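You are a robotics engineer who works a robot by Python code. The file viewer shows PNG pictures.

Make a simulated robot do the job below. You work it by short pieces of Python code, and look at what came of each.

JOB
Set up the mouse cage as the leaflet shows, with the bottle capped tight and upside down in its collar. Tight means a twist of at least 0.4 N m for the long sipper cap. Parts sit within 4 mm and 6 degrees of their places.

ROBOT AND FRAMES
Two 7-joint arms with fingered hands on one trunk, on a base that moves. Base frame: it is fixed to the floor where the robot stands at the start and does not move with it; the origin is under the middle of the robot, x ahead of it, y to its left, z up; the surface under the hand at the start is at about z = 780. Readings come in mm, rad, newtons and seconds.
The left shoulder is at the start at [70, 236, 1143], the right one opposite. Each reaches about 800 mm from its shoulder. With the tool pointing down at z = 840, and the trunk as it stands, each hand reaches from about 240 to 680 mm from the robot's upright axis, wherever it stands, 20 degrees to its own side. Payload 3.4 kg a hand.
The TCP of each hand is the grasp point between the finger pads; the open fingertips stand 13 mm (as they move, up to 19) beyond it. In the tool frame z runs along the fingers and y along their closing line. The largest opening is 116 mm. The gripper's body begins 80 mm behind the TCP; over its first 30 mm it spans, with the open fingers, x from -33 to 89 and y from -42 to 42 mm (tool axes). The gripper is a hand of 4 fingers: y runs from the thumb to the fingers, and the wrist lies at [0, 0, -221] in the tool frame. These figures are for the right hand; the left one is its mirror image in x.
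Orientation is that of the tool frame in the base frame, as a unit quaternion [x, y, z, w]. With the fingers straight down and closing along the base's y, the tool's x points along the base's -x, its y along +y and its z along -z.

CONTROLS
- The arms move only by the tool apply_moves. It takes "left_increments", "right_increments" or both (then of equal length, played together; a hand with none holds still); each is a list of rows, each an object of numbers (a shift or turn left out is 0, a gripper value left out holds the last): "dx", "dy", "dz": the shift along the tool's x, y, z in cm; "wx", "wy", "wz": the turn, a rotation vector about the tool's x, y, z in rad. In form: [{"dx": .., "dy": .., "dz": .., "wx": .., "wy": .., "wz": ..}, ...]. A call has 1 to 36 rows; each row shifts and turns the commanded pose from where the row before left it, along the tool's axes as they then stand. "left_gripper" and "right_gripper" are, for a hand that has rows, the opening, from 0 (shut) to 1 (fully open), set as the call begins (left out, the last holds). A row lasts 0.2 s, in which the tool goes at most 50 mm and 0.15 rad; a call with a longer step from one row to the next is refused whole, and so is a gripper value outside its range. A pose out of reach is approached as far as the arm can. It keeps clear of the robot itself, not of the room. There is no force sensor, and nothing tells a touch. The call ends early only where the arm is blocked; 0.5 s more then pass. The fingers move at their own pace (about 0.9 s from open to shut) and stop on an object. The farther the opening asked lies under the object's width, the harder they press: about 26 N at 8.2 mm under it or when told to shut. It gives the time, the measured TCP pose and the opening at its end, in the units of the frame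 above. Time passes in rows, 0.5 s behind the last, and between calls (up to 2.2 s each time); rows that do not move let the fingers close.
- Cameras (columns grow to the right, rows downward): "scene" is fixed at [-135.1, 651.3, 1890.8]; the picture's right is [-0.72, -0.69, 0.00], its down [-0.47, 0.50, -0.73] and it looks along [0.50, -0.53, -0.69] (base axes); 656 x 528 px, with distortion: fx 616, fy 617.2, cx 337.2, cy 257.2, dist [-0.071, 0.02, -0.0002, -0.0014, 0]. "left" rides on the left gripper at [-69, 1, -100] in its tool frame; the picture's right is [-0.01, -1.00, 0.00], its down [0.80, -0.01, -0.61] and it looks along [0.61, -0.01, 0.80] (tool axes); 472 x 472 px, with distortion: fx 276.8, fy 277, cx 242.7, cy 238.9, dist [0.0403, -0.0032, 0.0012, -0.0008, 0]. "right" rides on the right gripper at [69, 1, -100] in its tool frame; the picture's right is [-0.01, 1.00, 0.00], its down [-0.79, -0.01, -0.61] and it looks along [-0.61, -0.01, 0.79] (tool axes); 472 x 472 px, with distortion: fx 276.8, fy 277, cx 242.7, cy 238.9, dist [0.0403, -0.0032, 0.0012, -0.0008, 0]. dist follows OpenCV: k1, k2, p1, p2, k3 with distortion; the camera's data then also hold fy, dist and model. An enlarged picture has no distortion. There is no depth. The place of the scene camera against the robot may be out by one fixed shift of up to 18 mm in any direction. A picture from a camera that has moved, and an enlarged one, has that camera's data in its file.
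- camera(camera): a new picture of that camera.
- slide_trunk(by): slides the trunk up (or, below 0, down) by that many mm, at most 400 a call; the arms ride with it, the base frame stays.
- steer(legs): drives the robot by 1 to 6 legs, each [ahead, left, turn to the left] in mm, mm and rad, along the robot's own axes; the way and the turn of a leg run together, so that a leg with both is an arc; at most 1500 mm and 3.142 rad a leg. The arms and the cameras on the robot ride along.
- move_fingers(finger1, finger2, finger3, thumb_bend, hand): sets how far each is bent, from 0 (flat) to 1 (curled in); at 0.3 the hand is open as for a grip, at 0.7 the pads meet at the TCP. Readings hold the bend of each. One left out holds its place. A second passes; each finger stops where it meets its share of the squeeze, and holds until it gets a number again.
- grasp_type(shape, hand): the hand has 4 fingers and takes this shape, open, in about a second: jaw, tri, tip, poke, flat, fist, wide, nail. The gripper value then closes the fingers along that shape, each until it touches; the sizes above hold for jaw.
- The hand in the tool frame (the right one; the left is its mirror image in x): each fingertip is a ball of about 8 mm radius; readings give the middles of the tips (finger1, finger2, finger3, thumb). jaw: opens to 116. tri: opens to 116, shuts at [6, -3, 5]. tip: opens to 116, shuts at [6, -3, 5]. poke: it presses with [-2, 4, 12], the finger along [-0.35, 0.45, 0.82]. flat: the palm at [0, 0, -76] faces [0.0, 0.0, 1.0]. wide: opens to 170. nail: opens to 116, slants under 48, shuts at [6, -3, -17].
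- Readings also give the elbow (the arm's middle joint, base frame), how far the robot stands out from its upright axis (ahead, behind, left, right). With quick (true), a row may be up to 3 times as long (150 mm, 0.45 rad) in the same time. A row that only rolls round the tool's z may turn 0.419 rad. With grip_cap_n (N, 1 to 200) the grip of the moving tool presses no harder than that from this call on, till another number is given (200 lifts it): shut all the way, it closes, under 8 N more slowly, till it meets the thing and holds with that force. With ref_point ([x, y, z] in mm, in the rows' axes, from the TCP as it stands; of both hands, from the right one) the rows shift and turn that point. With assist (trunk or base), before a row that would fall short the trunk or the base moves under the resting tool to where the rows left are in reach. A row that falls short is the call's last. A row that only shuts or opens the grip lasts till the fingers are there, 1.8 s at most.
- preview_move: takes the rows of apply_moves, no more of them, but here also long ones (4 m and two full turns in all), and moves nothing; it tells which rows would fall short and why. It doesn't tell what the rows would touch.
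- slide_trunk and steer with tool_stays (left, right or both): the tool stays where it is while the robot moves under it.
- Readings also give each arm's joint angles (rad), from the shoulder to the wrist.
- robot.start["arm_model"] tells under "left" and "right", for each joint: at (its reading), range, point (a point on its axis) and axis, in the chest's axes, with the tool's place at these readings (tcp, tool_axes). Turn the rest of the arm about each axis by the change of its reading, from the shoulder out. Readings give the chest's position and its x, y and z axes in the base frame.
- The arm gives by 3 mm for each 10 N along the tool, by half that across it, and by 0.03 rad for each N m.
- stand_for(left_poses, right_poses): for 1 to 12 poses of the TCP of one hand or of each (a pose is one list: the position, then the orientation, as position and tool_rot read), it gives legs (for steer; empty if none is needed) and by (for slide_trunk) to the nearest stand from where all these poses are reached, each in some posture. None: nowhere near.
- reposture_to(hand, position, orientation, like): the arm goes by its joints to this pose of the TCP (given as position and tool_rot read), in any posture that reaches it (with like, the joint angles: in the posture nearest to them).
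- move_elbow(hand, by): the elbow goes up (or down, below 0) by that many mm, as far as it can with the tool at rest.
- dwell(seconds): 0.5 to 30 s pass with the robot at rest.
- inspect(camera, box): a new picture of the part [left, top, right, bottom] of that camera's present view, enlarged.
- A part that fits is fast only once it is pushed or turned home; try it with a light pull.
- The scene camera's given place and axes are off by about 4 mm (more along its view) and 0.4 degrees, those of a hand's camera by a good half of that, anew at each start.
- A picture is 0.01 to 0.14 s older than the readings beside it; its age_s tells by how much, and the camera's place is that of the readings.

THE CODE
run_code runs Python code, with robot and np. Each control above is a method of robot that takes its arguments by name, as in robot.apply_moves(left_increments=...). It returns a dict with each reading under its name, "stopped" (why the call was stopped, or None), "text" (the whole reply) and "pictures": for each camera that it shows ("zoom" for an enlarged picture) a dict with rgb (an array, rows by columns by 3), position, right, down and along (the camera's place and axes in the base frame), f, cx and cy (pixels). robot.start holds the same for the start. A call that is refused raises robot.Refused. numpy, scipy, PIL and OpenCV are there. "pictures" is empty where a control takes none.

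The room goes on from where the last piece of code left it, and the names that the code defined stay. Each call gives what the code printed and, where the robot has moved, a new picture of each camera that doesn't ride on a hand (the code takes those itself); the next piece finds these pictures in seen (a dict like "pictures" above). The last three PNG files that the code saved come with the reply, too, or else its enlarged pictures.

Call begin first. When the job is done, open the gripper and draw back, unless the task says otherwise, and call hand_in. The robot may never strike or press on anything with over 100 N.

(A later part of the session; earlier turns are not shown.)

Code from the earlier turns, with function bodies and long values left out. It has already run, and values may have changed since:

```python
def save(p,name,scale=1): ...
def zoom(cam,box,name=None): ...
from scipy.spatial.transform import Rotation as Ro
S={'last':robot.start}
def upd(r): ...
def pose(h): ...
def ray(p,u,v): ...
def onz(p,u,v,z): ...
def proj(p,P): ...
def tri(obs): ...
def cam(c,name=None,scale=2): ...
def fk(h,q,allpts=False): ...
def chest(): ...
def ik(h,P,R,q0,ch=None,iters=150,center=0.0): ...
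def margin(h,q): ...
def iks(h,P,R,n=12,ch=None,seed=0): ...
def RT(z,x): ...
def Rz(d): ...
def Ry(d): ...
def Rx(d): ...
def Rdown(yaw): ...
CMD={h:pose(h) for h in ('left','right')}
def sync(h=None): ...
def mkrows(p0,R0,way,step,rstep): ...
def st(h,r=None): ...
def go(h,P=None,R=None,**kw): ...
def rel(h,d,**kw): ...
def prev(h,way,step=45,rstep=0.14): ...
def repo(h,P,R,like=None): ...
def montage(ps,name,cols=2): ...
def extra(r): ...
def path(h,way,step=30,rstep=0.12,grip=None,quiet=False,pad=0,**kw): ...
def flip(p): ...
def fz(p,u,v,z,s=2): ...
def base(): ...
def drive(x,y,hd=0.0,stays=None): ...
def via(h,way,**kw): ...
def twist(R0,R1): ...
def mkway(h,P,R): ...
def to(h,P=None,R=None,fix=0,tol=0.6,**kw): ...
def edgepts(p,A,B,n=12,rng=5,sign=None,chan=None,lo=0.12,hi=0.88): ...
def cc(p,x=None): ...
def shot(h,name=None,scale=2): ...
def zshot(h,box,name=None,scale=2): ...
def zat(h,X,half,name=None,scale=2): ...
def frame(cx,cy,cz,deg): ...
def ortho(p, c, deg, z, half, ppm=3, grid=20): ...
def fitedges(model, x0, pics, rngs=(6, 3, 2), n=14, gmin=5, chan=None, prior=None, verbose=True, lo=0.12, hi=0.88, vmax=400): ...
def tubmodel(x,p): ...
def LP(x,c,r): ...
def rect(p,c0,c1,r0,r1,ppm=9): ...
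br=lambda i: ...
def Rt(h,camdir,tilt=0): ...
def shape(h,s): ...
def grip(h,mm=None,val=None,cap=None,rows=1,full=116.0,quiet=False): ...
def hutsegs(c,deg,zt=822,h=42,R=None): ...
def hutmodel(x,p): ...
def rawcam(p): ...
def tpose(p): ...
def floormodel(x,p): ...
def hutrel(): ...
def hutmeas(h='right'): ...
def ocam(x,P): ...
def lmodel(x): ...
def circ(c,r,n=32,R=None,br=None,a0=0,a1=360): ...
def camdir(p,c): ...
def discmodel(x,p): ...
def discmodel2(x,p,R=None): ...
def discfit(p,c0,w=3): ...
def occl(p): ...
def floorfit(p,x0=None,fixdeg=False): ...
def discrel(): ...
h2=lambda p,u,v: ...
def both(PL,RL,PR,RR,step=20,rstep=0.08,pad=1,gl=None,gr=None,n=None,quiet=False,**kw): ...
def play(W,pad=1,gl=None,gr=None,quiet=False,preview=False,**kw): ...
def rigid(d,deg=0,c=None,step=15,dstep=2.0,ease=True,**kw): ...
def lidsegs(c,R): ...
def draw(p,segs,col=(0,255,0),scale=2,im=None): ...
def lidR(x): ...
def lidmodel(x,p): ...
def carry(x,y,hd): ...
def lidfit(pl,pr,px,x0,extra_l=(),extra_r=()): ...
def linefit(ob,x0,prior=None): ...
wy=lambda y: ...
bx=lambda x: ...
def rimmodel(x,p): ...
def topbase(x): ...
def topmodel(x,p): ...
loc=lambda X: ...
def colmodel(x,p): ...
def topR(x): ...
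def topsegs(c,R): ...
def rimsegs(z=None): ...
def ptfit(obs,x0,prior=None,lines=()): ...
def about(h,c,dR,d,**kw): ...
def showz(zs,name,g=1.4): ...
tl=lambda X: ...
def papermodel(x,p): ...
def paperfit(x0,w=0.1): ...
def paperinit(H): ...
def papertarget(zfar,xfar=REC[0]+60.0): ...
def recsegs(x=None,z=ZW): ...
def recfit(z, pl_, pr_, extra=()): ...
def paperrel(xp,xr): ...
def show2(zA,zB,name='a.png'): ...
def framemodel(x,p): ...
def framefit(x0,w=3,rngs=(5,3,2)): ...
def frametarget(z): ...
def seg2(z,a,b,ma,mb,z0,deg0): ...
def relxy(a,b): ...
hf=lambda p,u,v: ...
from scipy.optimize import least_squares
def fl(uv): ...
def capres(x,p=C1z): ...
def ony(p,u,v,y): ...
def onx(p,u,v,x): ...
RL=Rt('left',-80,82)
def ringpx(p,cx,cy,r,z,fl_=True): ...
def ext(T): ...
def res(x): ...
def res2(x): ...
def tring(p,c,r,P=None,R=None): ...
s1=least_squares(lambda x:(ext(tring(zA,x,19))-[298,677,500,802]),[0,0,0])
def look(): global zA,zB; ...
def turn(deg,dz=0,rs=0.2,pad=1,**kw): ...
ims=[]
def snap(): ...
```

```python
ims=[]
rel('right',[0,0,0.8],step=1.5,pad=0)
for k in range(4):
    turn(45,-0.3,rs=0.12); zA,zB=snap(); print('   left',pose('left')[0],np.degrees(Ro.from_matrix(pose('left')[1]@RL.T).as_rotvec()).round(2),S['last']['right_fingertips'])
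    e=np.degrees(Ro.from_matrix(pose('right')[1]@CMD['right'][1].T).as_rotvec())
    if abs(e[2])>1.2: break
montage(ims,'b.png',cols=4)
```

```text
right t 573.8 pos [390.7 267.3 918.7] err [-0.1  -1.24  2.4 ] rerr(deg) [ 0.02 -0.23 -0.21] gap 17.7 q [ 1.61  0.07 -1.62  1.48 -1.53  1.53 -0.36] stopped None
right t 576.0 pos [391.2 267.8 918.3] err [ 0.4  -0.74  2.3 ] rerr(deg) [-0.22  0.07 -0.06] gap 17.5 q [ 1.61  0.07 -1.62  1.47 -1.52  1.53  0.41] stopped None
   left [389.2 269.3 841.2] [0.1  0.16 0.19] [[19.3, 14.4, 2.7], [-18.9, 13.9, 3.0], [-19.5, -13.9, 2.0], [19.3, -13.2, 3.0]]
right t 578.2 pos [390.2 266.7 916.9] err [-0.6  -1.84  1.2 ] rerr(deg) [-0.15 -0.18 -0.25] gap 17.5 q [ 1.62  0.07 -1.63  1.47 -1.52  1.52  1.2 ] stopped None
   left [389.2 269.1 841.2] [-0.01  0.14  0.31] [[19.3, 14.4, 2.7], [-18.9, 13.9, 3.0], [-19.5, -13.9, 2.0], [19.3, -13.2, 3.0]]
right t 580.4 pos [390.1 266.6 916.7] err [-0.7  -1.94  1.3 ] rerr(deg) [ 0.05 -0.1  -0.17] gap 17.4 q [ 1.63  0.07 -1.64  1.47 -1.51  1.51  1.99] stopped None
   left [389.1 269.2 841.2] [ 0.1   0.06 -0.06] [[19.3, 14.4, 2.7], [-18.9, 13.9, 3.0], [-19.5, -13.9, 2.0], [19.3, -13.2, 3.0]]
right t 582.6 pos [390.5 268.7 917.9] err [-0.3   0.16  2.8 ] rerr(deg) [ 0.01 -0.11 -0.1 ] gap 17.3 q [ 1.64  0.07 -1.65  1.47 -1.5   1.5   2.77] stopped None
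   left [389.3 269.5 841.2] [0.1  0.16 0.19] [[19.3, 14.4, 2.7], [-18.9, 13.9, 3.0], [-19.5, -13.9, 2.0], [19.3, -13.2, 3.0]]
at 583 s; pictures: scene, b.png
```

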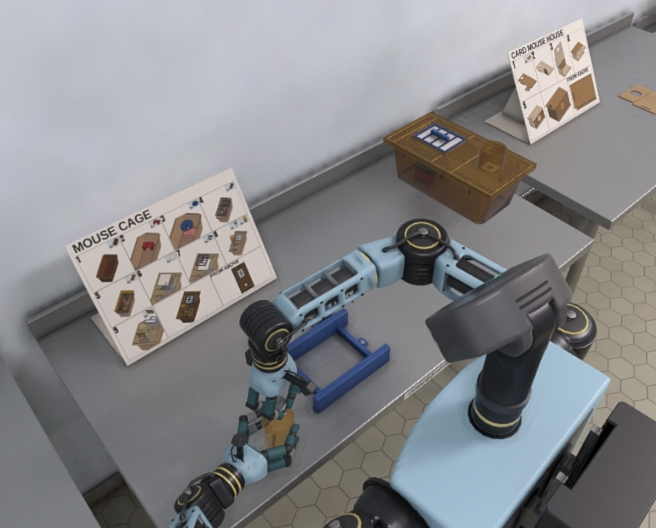

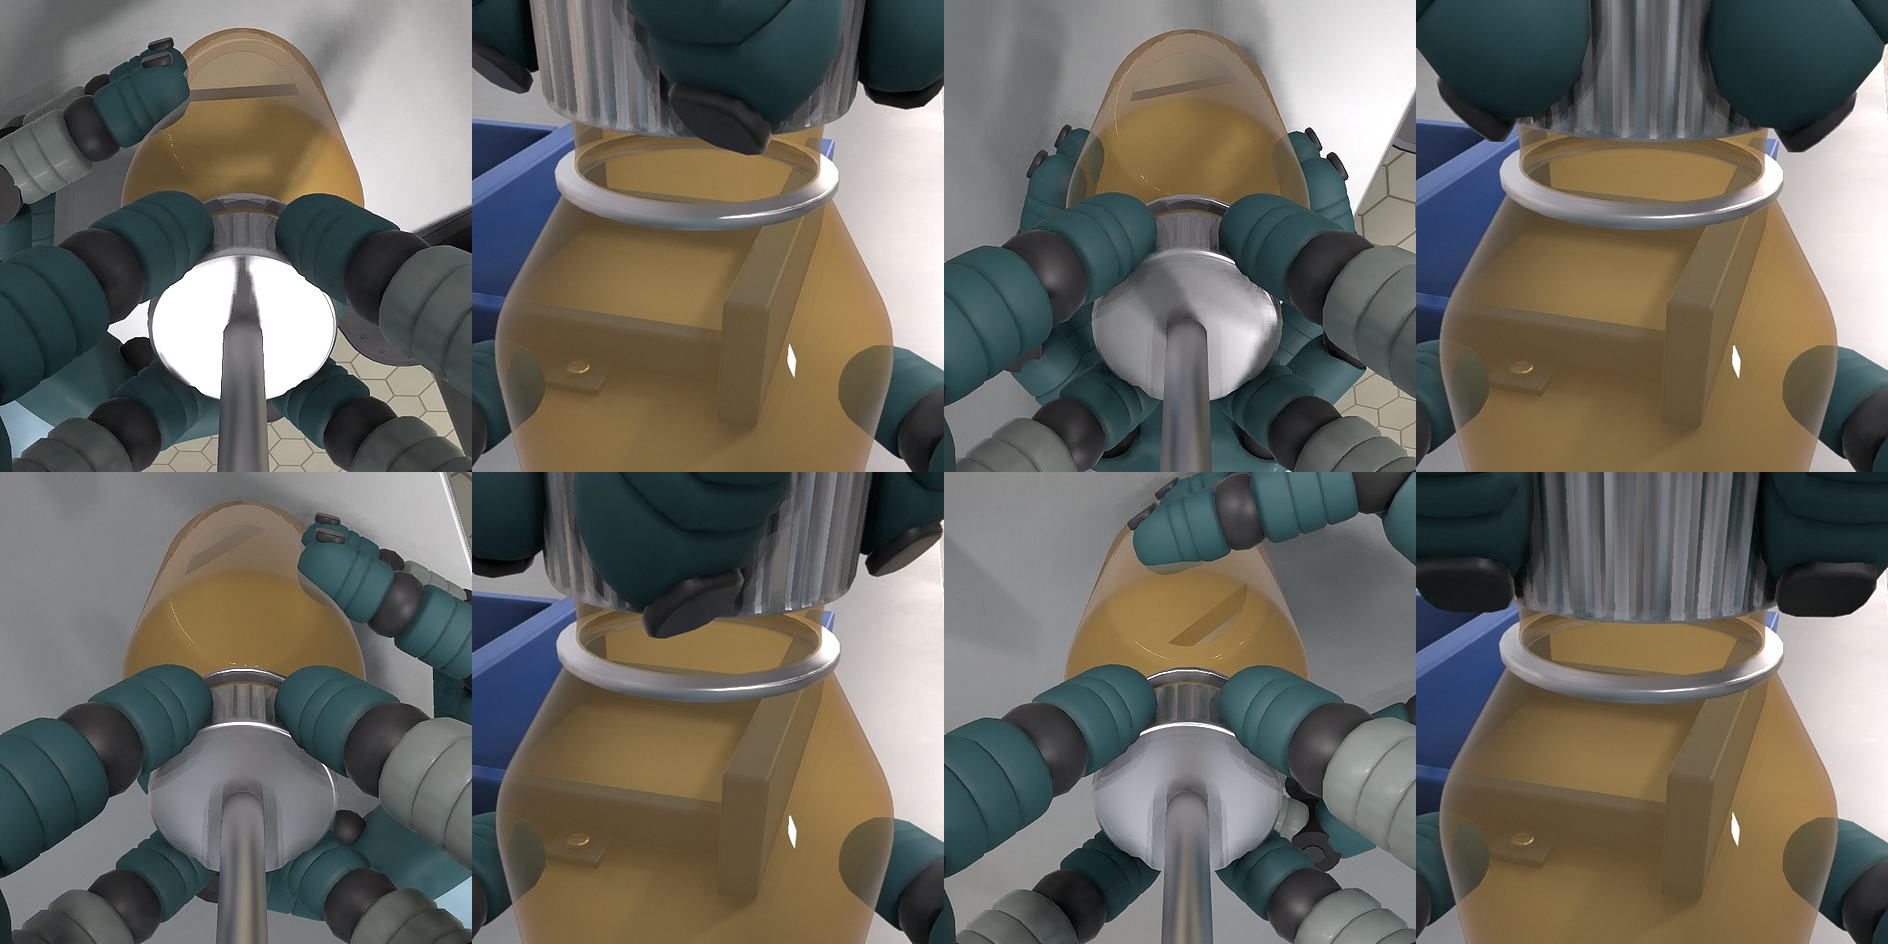

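```python
rel('right',[0,0,2.0],step=2,pad=0)
grip('right',48,cap=14,rows=3)
rel('right',[0,0,2.5],step=2,pad=0)
P,R=CMD['right']
path('right',[(P,Rz(100)@R),(P,Rz(200)@R),(P,Rz(300)@R)],rstep=0.3,pad=1)
look()
```

```text
right t 583.4 pos [389.8 268.8 916.9] err [-1.    0.26 -0.2 ] rerr(deg) [ 0.01 -0.11 -0.1 ] gap 17.4 q [ 1.64  0.07 -1.65  1.48 -1.5   1.5   2.77] stopped None
right gap 48.1 bend [0.54, 0.53, 0.53, 0.53] tips [[18.8, 32.0, 5.2], [-18.5, 32.3, 4.6], [-19.3, -32.4, 5.2], [18.9, -32.1, 4.6]] pos [389.8, 268.7, 917.4] {} None
right t 585.7 pos [389.1 268.4 920. ] err [-1.7  -0.14  0.4 ] rerr(deg) [ 0.01 -0.11 -0.1 ] gap 47.8 q [ 1.64  0.07 -1.64  1.48 -1.5   1.51  2.78] stopped None
right t 589.8 pos [390.4 266.8 921.1] err [-0.4  -1.74  1.5 ] rerr(deg) [ 0.07 -0.41 -0.05] gap 47.8 q [ 1.59  0.08 -1.59  1.48 -1.55  1.55 -2.46] stopped None
at 590 s; pictures: scene, a.png
```

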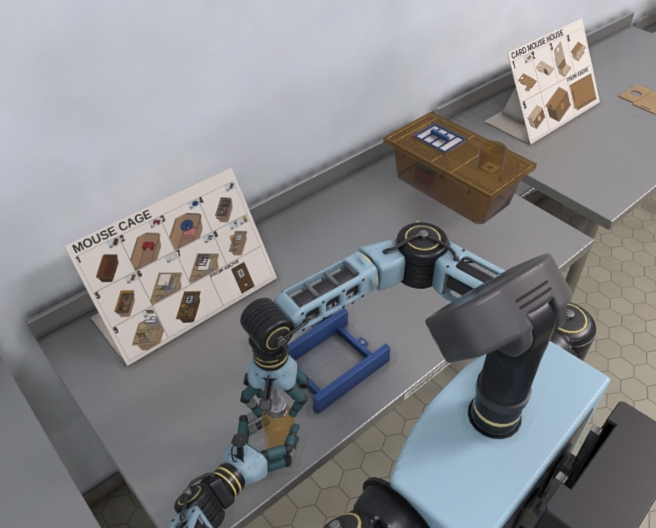

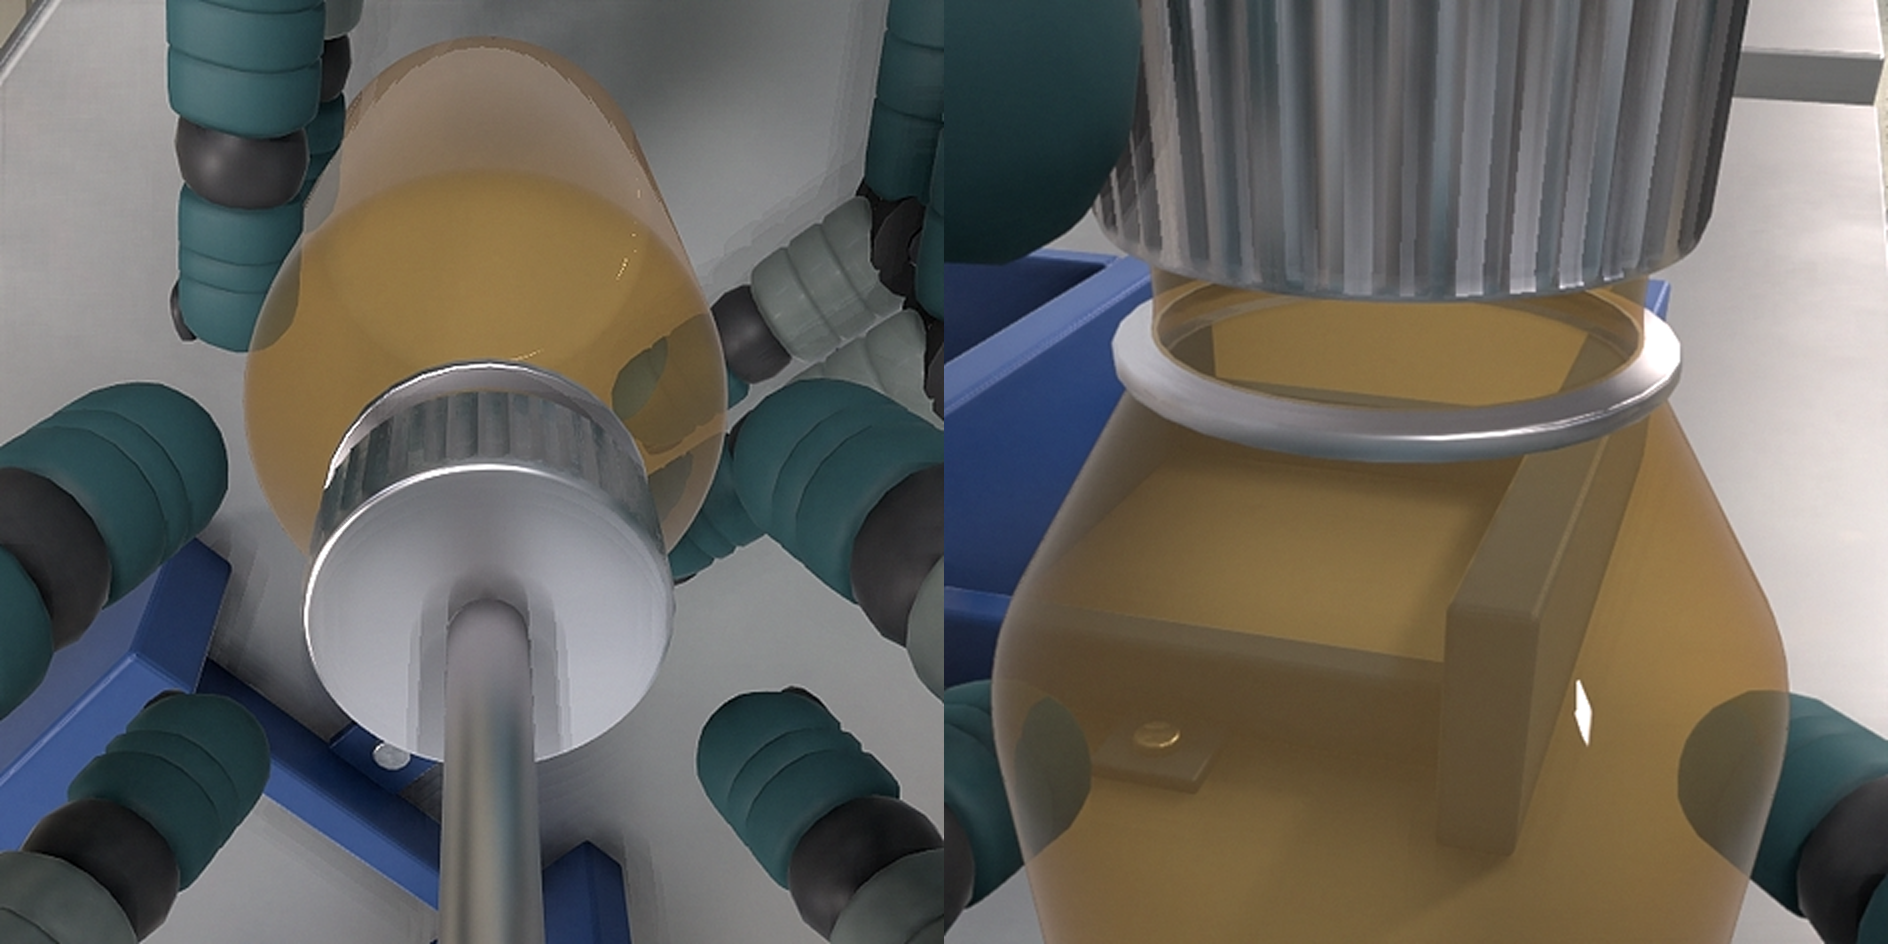

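```python
s=least_squares(lambda x:(ext(tring(zA,x,19))-[303,673,464,765]),[0,0,0]); print(s.x,s.fun)
P,R=pose('right'); d=R@(s.x-s1.x); print(d)
d[2]=-3.8
rel('right',d,step=2,pad=1)
look()
s_=None
```

```text
[-1.23  0.74  4.58] [ 1.16 -1.16 -1.28  1.55]
[-0.02  0.5  -3.96]
right t 590.5 pos [390.1 269.5 916.6] err [-0.68  0.46  0.8 ] rerr(deg) [-0.04 -0.36 -0.26] gap 47.8 q [ 1.59  0.07 -1.59  1.48 -1.56  1.55 -2.45] stopped None
at 590 s; pictures: scene, a.png
```

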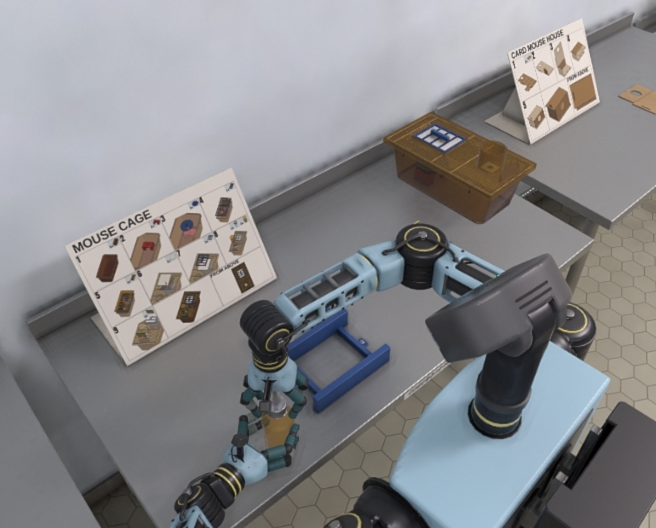

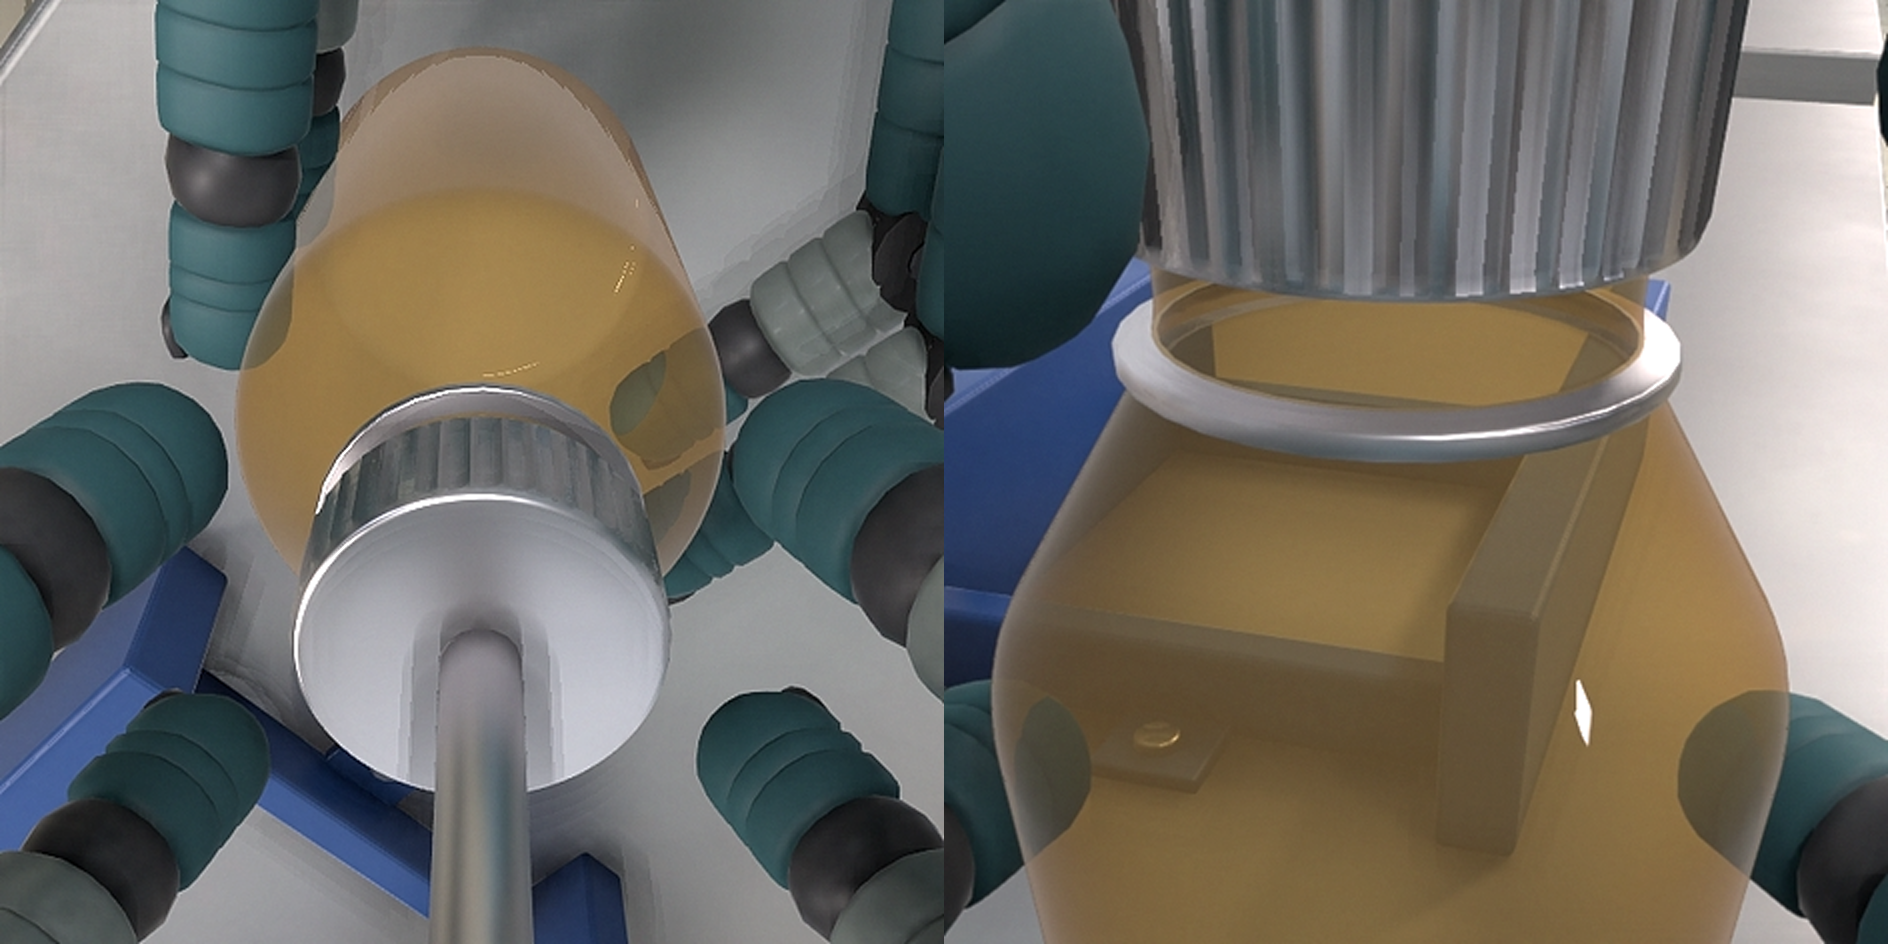

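```python
rel('right',[-0.3,-0.4,-1.2],step=2,pad=0)
grip('right',0,cap=20,rows=5)
ims=[]
def tw():
    e=np.degrees(Ro.from_matrix(pose('right')[1]@CMD['right'][1].T).as_rotvec())[2]
    l=np.degrees(Ro.from_matrix(pose('left')[1]@RL.T).as_rotvec())[2]
    return e,l
for k in range(10):
    turn(30,-0.22,rs=0.1,quiet=True); e,l=tw(); 
    print(k,'q7',S['last']['right_joint angles'][6],'lagR %.2f lagL %.2f'%(e,l),'errR',(pose('right')[0]-CMD['right'][0]).round(1),'L',pose('left')[0],S['last']['right_fingertips'])
    b=zshot('left',[140,0,360,220]); ims.append(np.clip(b['rgb']*1.3,0,255).astype(np.uint8))
    if e>0.45 or l<-0.4: break
montage(ims,'b.png',cols=4); look()
```

```text
right t 591.0 pos [390.  268.7 915.5] err [-0.48  0.06  0.9 ] rerr(deg) [-0.04 -0.36 -0.26] gap 47.8 q [ 1.58  0.07 -1.6   1.48 -1.56  1.55 -2.45] stopped None
right gap 17.0 bend [0.65, 0.66, 0.66, 0.64] tips [[18.7, 16.4, 3.4], [-19.9, 14.4, 3.7], [-18.4, -13.4, 4.6], [19.6, -13.1, 4.5]] pos [390.0, 268.6, 915.2] {} None
0 q7 -1.932 lagR -0.25 lagL 0.01 errR [0.1 1.3 1.1] L [389.7 269.1 841.9] [[19.4, 15.1, 3.5], [-19.1, 13.0, 3.7], [-19.6, -12.7, 3.8], [19.6, -13.1, 4.5]]
1 q7 -1.408 lagR -0.34 lagL 0.19 errR [0.  1.2 1.1] L [389.7 269.1 841.7] [[19.4, 15.1, 3.5], [-18.7, 13.8, 4.2], [-19.2, -14.8, 3.8], [19.1, -14.4, 4.1]]
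2 q7 -0.885 lagR -0.26 lagL 0.24 errR [ 0.8 -0.   1.2] L [389.7 268.8 841.5] [[19.4, 15.1, 3.5], [-18.7, 13.8, 4.2], [-19.2, -14.8, 3.8], [19.1, -14.4, 4.1]]
3 q7 -0.367 lagR -0.10 lagL 0.20 errR [1.1 0.3 1.3] L [390.  269.1 841.6] [[19.4, 15.1, 3.5], [-18.7, 13.8, 4.2], [-19.2, -14.8, 3.8], [19.1, -14.4, 4.1]]
4 q7 0.161 lagR -0.23 lagL 0.08 errR [ 0.6 -0.2  1.5] L [389.6 268.6 841.7] [[19.4, 15.1, 3.5], [-18.7, 13.8, 4.2], [-19.2, -14.8, 3.8], [19.1, -14.4, 4.1]]
5 q7 0.679 lagR 0.10 lagL 0.14 errR [ 0.9 -0.2  1.4] L [389.4 270.5 841.9] [[19.4, 15.1, 3.5], [-18.7, 13.8, 4.2], [-19.4, -12.9, 3.7], [18.4, -14.2, 3.9]]
6 q7 1.208 lagR -0.25 lagL 0.13 errR [0.9 0.2 1.6] L [389.4 270.6 842.1] [[18.1, 14.4, 4.1], [-18.9, 13.8, 4.5], [-19.4, -12.9, 3.7], [18.4, -14.2, 3.9]]
7 q7 1.726 lagR -0.09 lagL 0.07 errR [1.2 0.5 2.3] L [390.5 267.9 844.2] [[19.8, 15.4, 4.1], [-18.4, 13.8, 3.9], [-19.4, -12.9, 3.7], [18.4, -14.2, 3.9]]
8 q7 2.257 lagR -0.26 lagL 0.00 errR [ 0.3 -0.4  1.3] L [389.1 269.9 842.5] [[19.8, 15.4, 4.1], [-18.4, 13.8, 3.9], [-19.4, -12.9, 3.7], [18.4, -14.2, 3.9]]
9 q7 2.779 lagR -0.10 lagL 0.11 errR [-0.1 -0.3  3. ] L [387.8 270.4 843. ] [[18.9, 14.3, 4.1], [-19.1, 13.2, 4.4], [-19.4, -12.9, 3.7], [18.4, -14.2, 3.9]]
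at 614 s; pictures: scene, b.png, a.png
```

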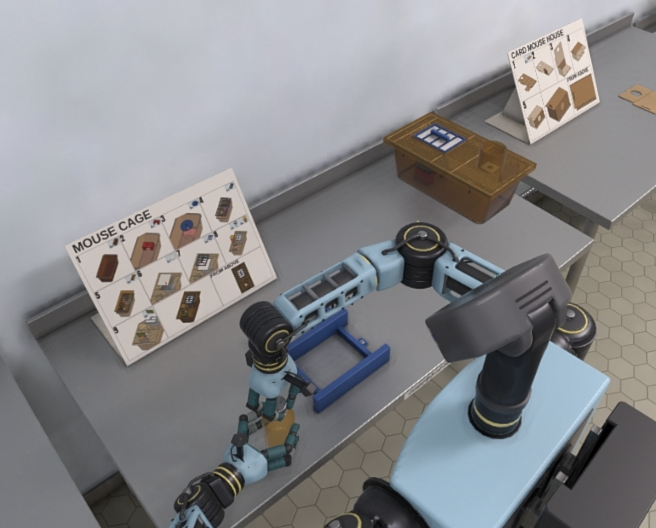

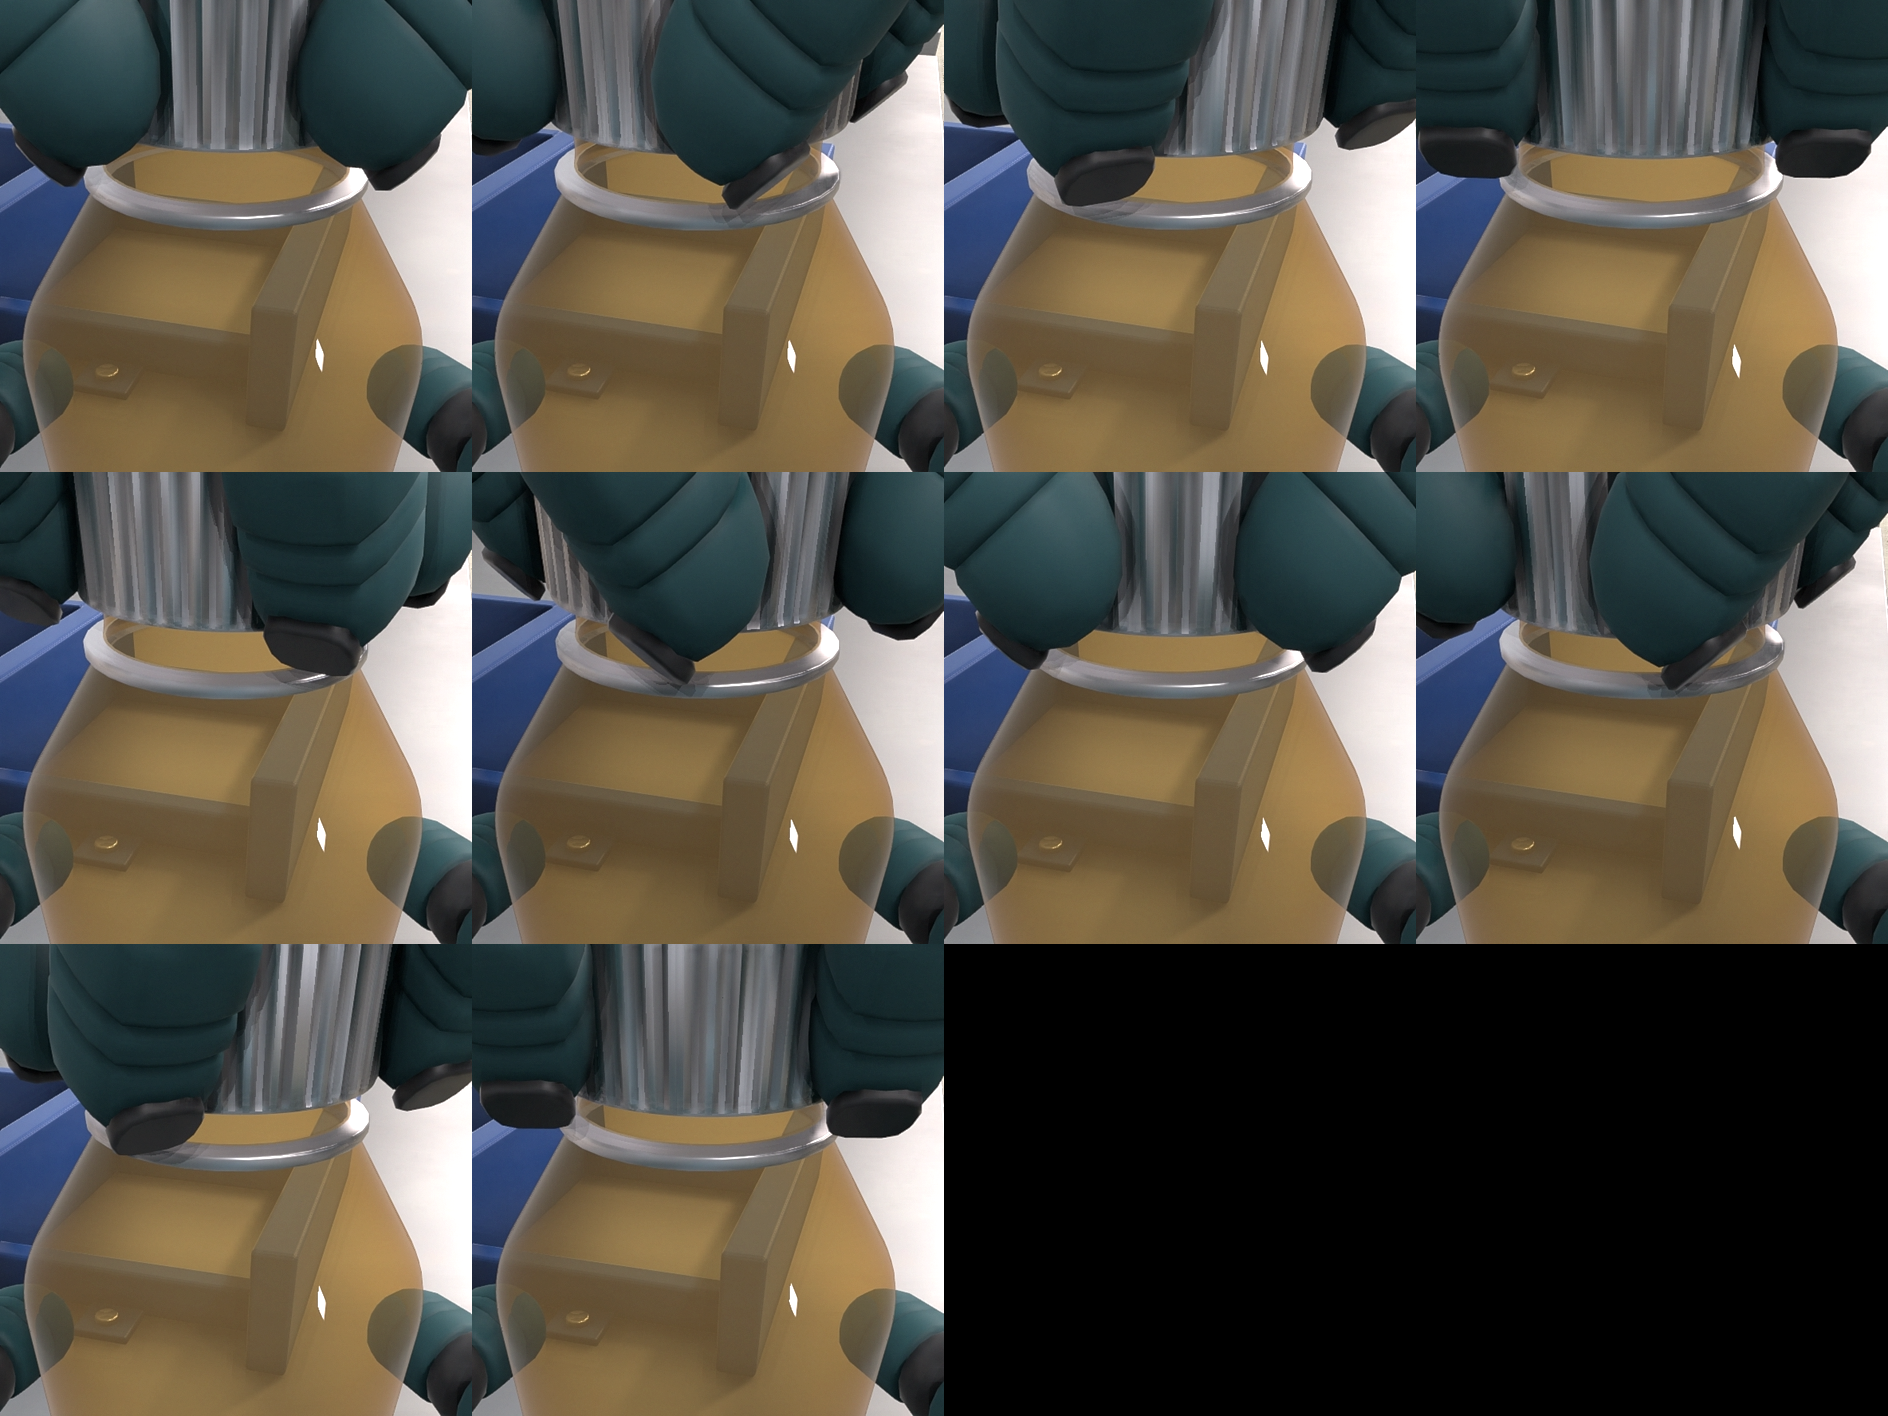

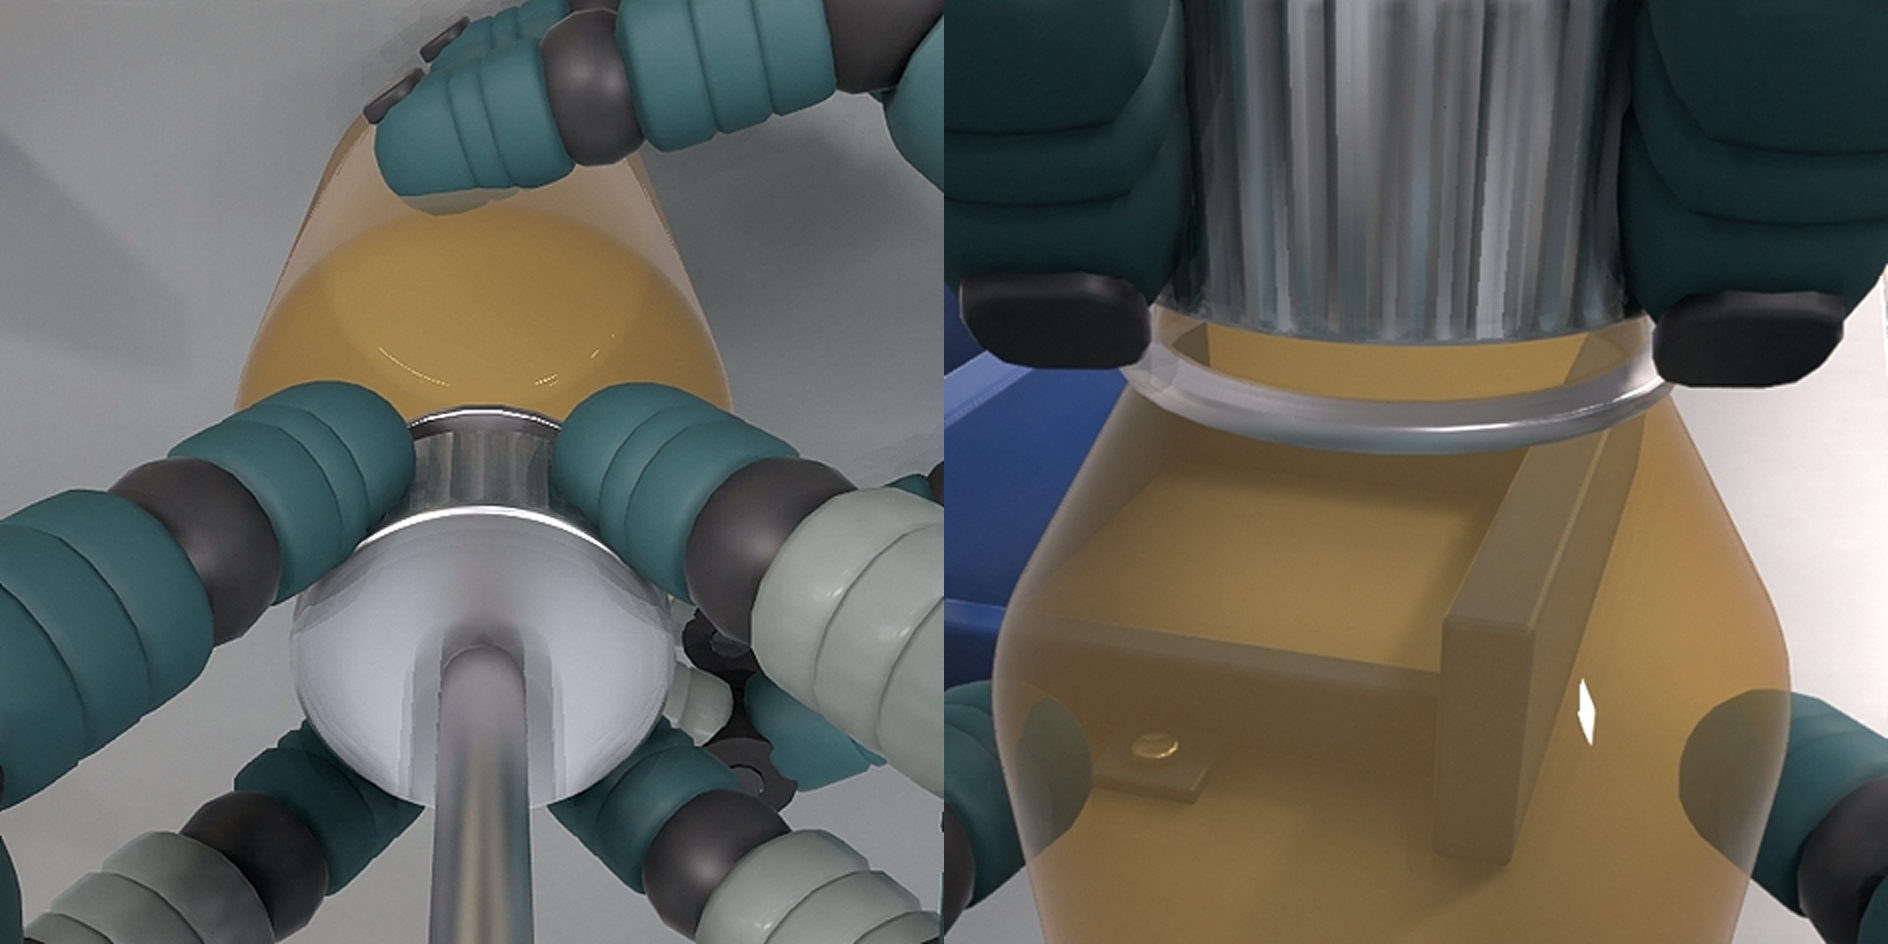

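```python
def regrip(back=300):
    rel('right',[0,0,1.5],step=2,pad=0,quiet=True)
    grip('right',48,rows=3,quiet=True)
    rel('right',[0,0,3],step=2,pad=0,quiet=True)
    P,R=CMD['right']
    path('right',[(P,Rz(back/3)@R),(P,Rz(2*back/3)@R),(P,Rz(back)@R)],rstep=0.3,pad=1)
    rel('right',[0,0,-3.8],step=2,pad=1)
regrip(290); look(); print(pose('left')[0])
```

```text
right t 621.3 pos [389.  267.  919.8] err [-1.48 -1.64  2.9 ] rerr(deg) [ 0.09 -0.31  0.16] gap 48.8 q [ 1.58  0.08 -1.58  1.48 -1.56  1.56 -2.29] stopped None
right t 622.2 pos [389.1 267.8 916.3] err [-1.38 -0.84  3.2 ] rerr(deg) [-0.11 -0.2  -0.04] gap 48.8 q [ 1.58  0.08 -1.59  1.48 -1.57  1.55 -2.28] stopped None
[389.2 268.9 841. ]
at 622 s; pictures: scene, a.png
```

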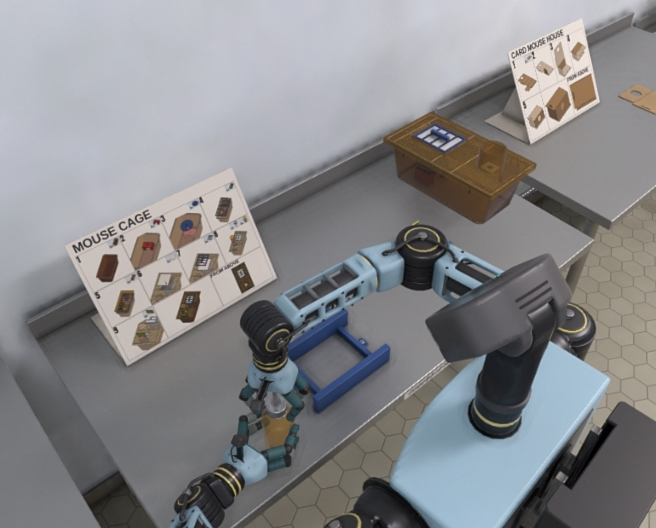

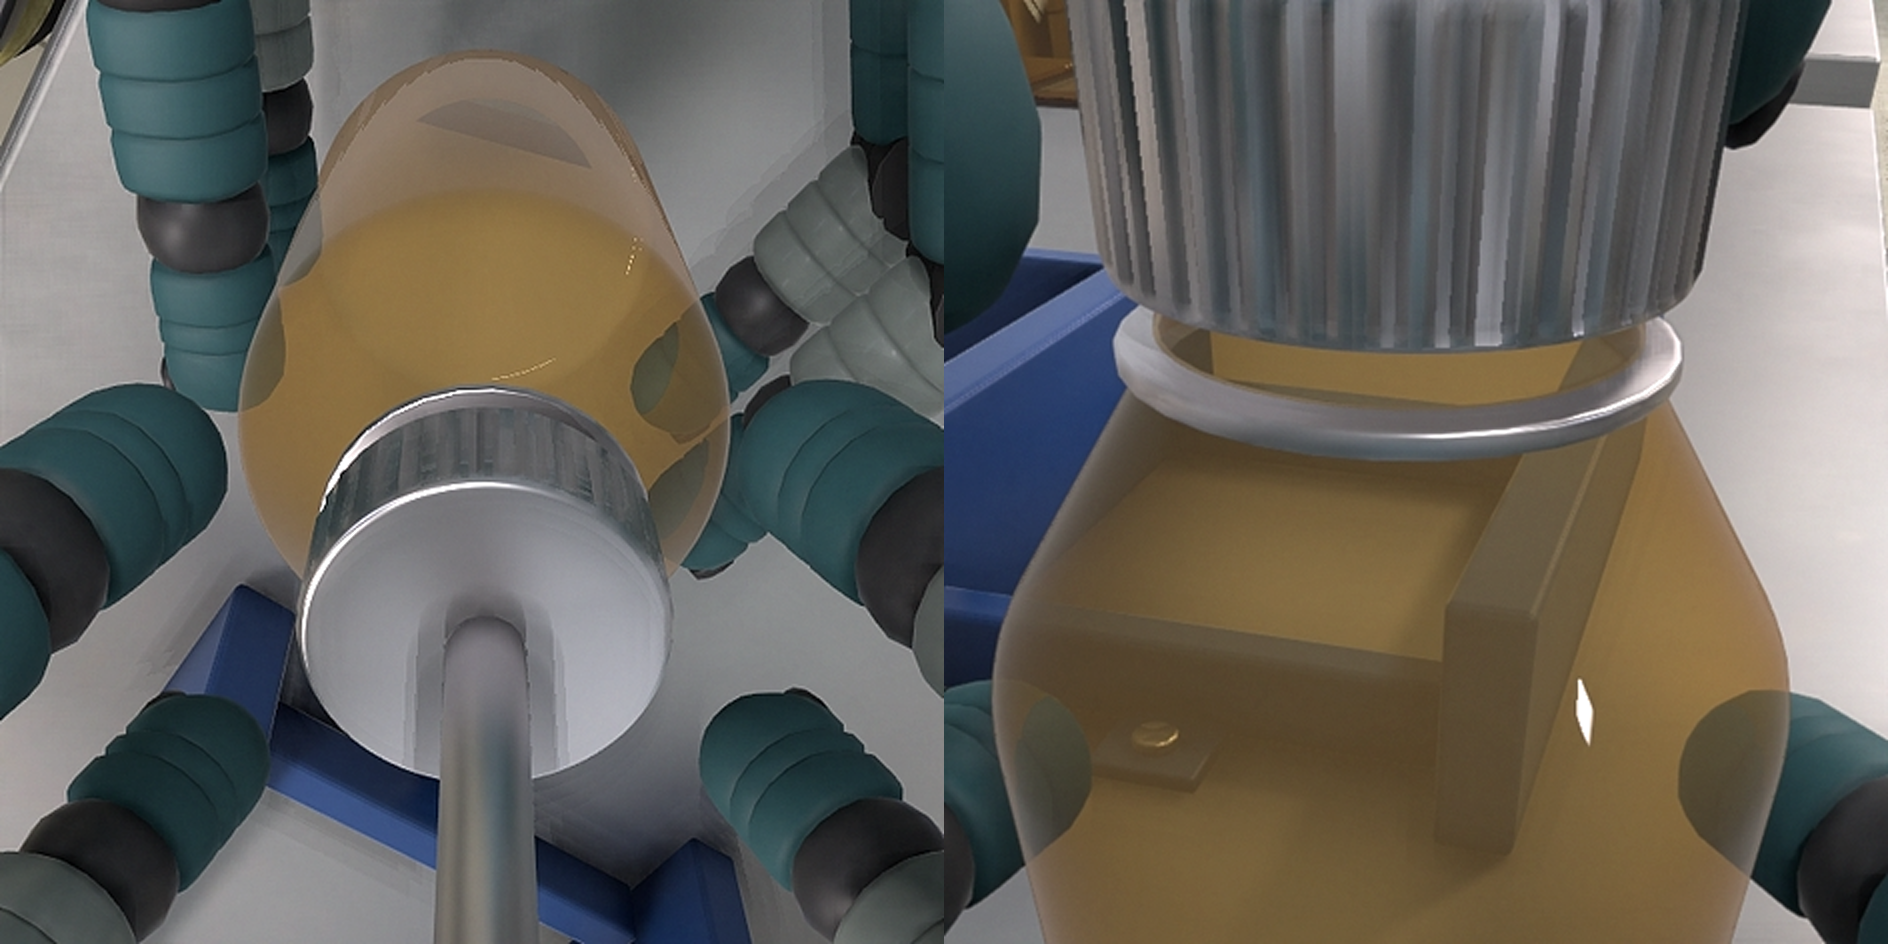

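```python
s=least_squares(lambda x:(ext(tring(zA,x,19))-[299,673,482,781]),[0,0,0]); print(s.x,s.fun)
P,R=pose('right'); d=R@(s.x-s1.x); print(d)
d[2]-=0.3
rel('right',d,step=2,pad=1)
grip('right',0,cap=22,rows=5)
print('base',tw(),(pose('right')[0]-CMD['right'][0]).round(1))
ims=[]; rims=[]
for k in range(14):
    turn(15,-0.11,rs=0.09,quiet=True); e,l=tw(); 
    print(k,'q7',S['last']['right_joint angles'][6],'lagR %.2f lagL %.2f'%(e,l),'errR',(pose('right')[0]-CMD['right'][0]).round(1),'L',pose('left')[0],S['last']['right_fingertips'])
    b=zshot('left',[140,0,360,220]); ims.append(np.clip(b['rgb']*1.3,0,255).astype(np.uint8))
    a=zshot('right',[205,165,275,235]); rims.append(np.clip(a['rgb']*1.3,0,255).astype(np.uint8))
    if e>0.45 or l<-0.4: break
montage(ims[-8:],'b.png',cols=4); montage(rims[-8:],'c.png',cols=4)
```

```text
[-1.57  1.9   2.56] [ 1.72 -1.72 -1.93  2.32]
[ 1.21  0.8  -1.94]
right t 623.0 pos [391.3 269.3 914. ] err [-0.39 -0.14  3.14] rerr(deg) [-0.21 -0.14 -0.04] gap 48.8 q [ 1.58  0.07 -1.59  1.47 -1.57  1.55 -2.29] stopped None
right gap 18.1 bend [0.66, 0.68, 0.66, 0.63] tips [[18.8, 14.3, 3.3], [-19.3, 12.5, 3.3], [-18.9, -14.0, 5.0], [19.5, -14.4, 3.4]] pos [391.1, 268.9, 913.4] {} None
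base (np.float64(-0.04333133022721442), np.float64(0.012495806260726624)) [-0.6 -0.5  2.5]
0 q7 -2.021 lagR -0.27 lagL -0.10 errR [-0.8 -0.8  2.3] L [389.2 269.  841.2] [[18.8, 14.3, 3.3], [-19.3, 12.5, 3.3], [-18.9, -14.0, 5.0], [19.5, -14.4, 3.4]]
1 q7 -1.763 lagR -0.31 lagL 0.09 errR [-0.2 -0.6  2.5] L [389.5 269.2 841.3] [[18.8, 12.6, 4.1], [-19.3, 12.5, 3.3], [-18.9, -14.0, 5.0], [19.5, -14.4, 3.4]]
2 q7 -1.506 lagR 0.39 lagL -0.44 errR [-0.6 -0.8  2.6] L [389.2 269.2 841.4] [[18.8, 12.6, 4.1], [-19.3, 12.5, 3.3], [-18.9, -14.0, 5.0], [20.0, -16.7, 3.2]]
at 629 s; pictures: scene, b.png, c.png
```

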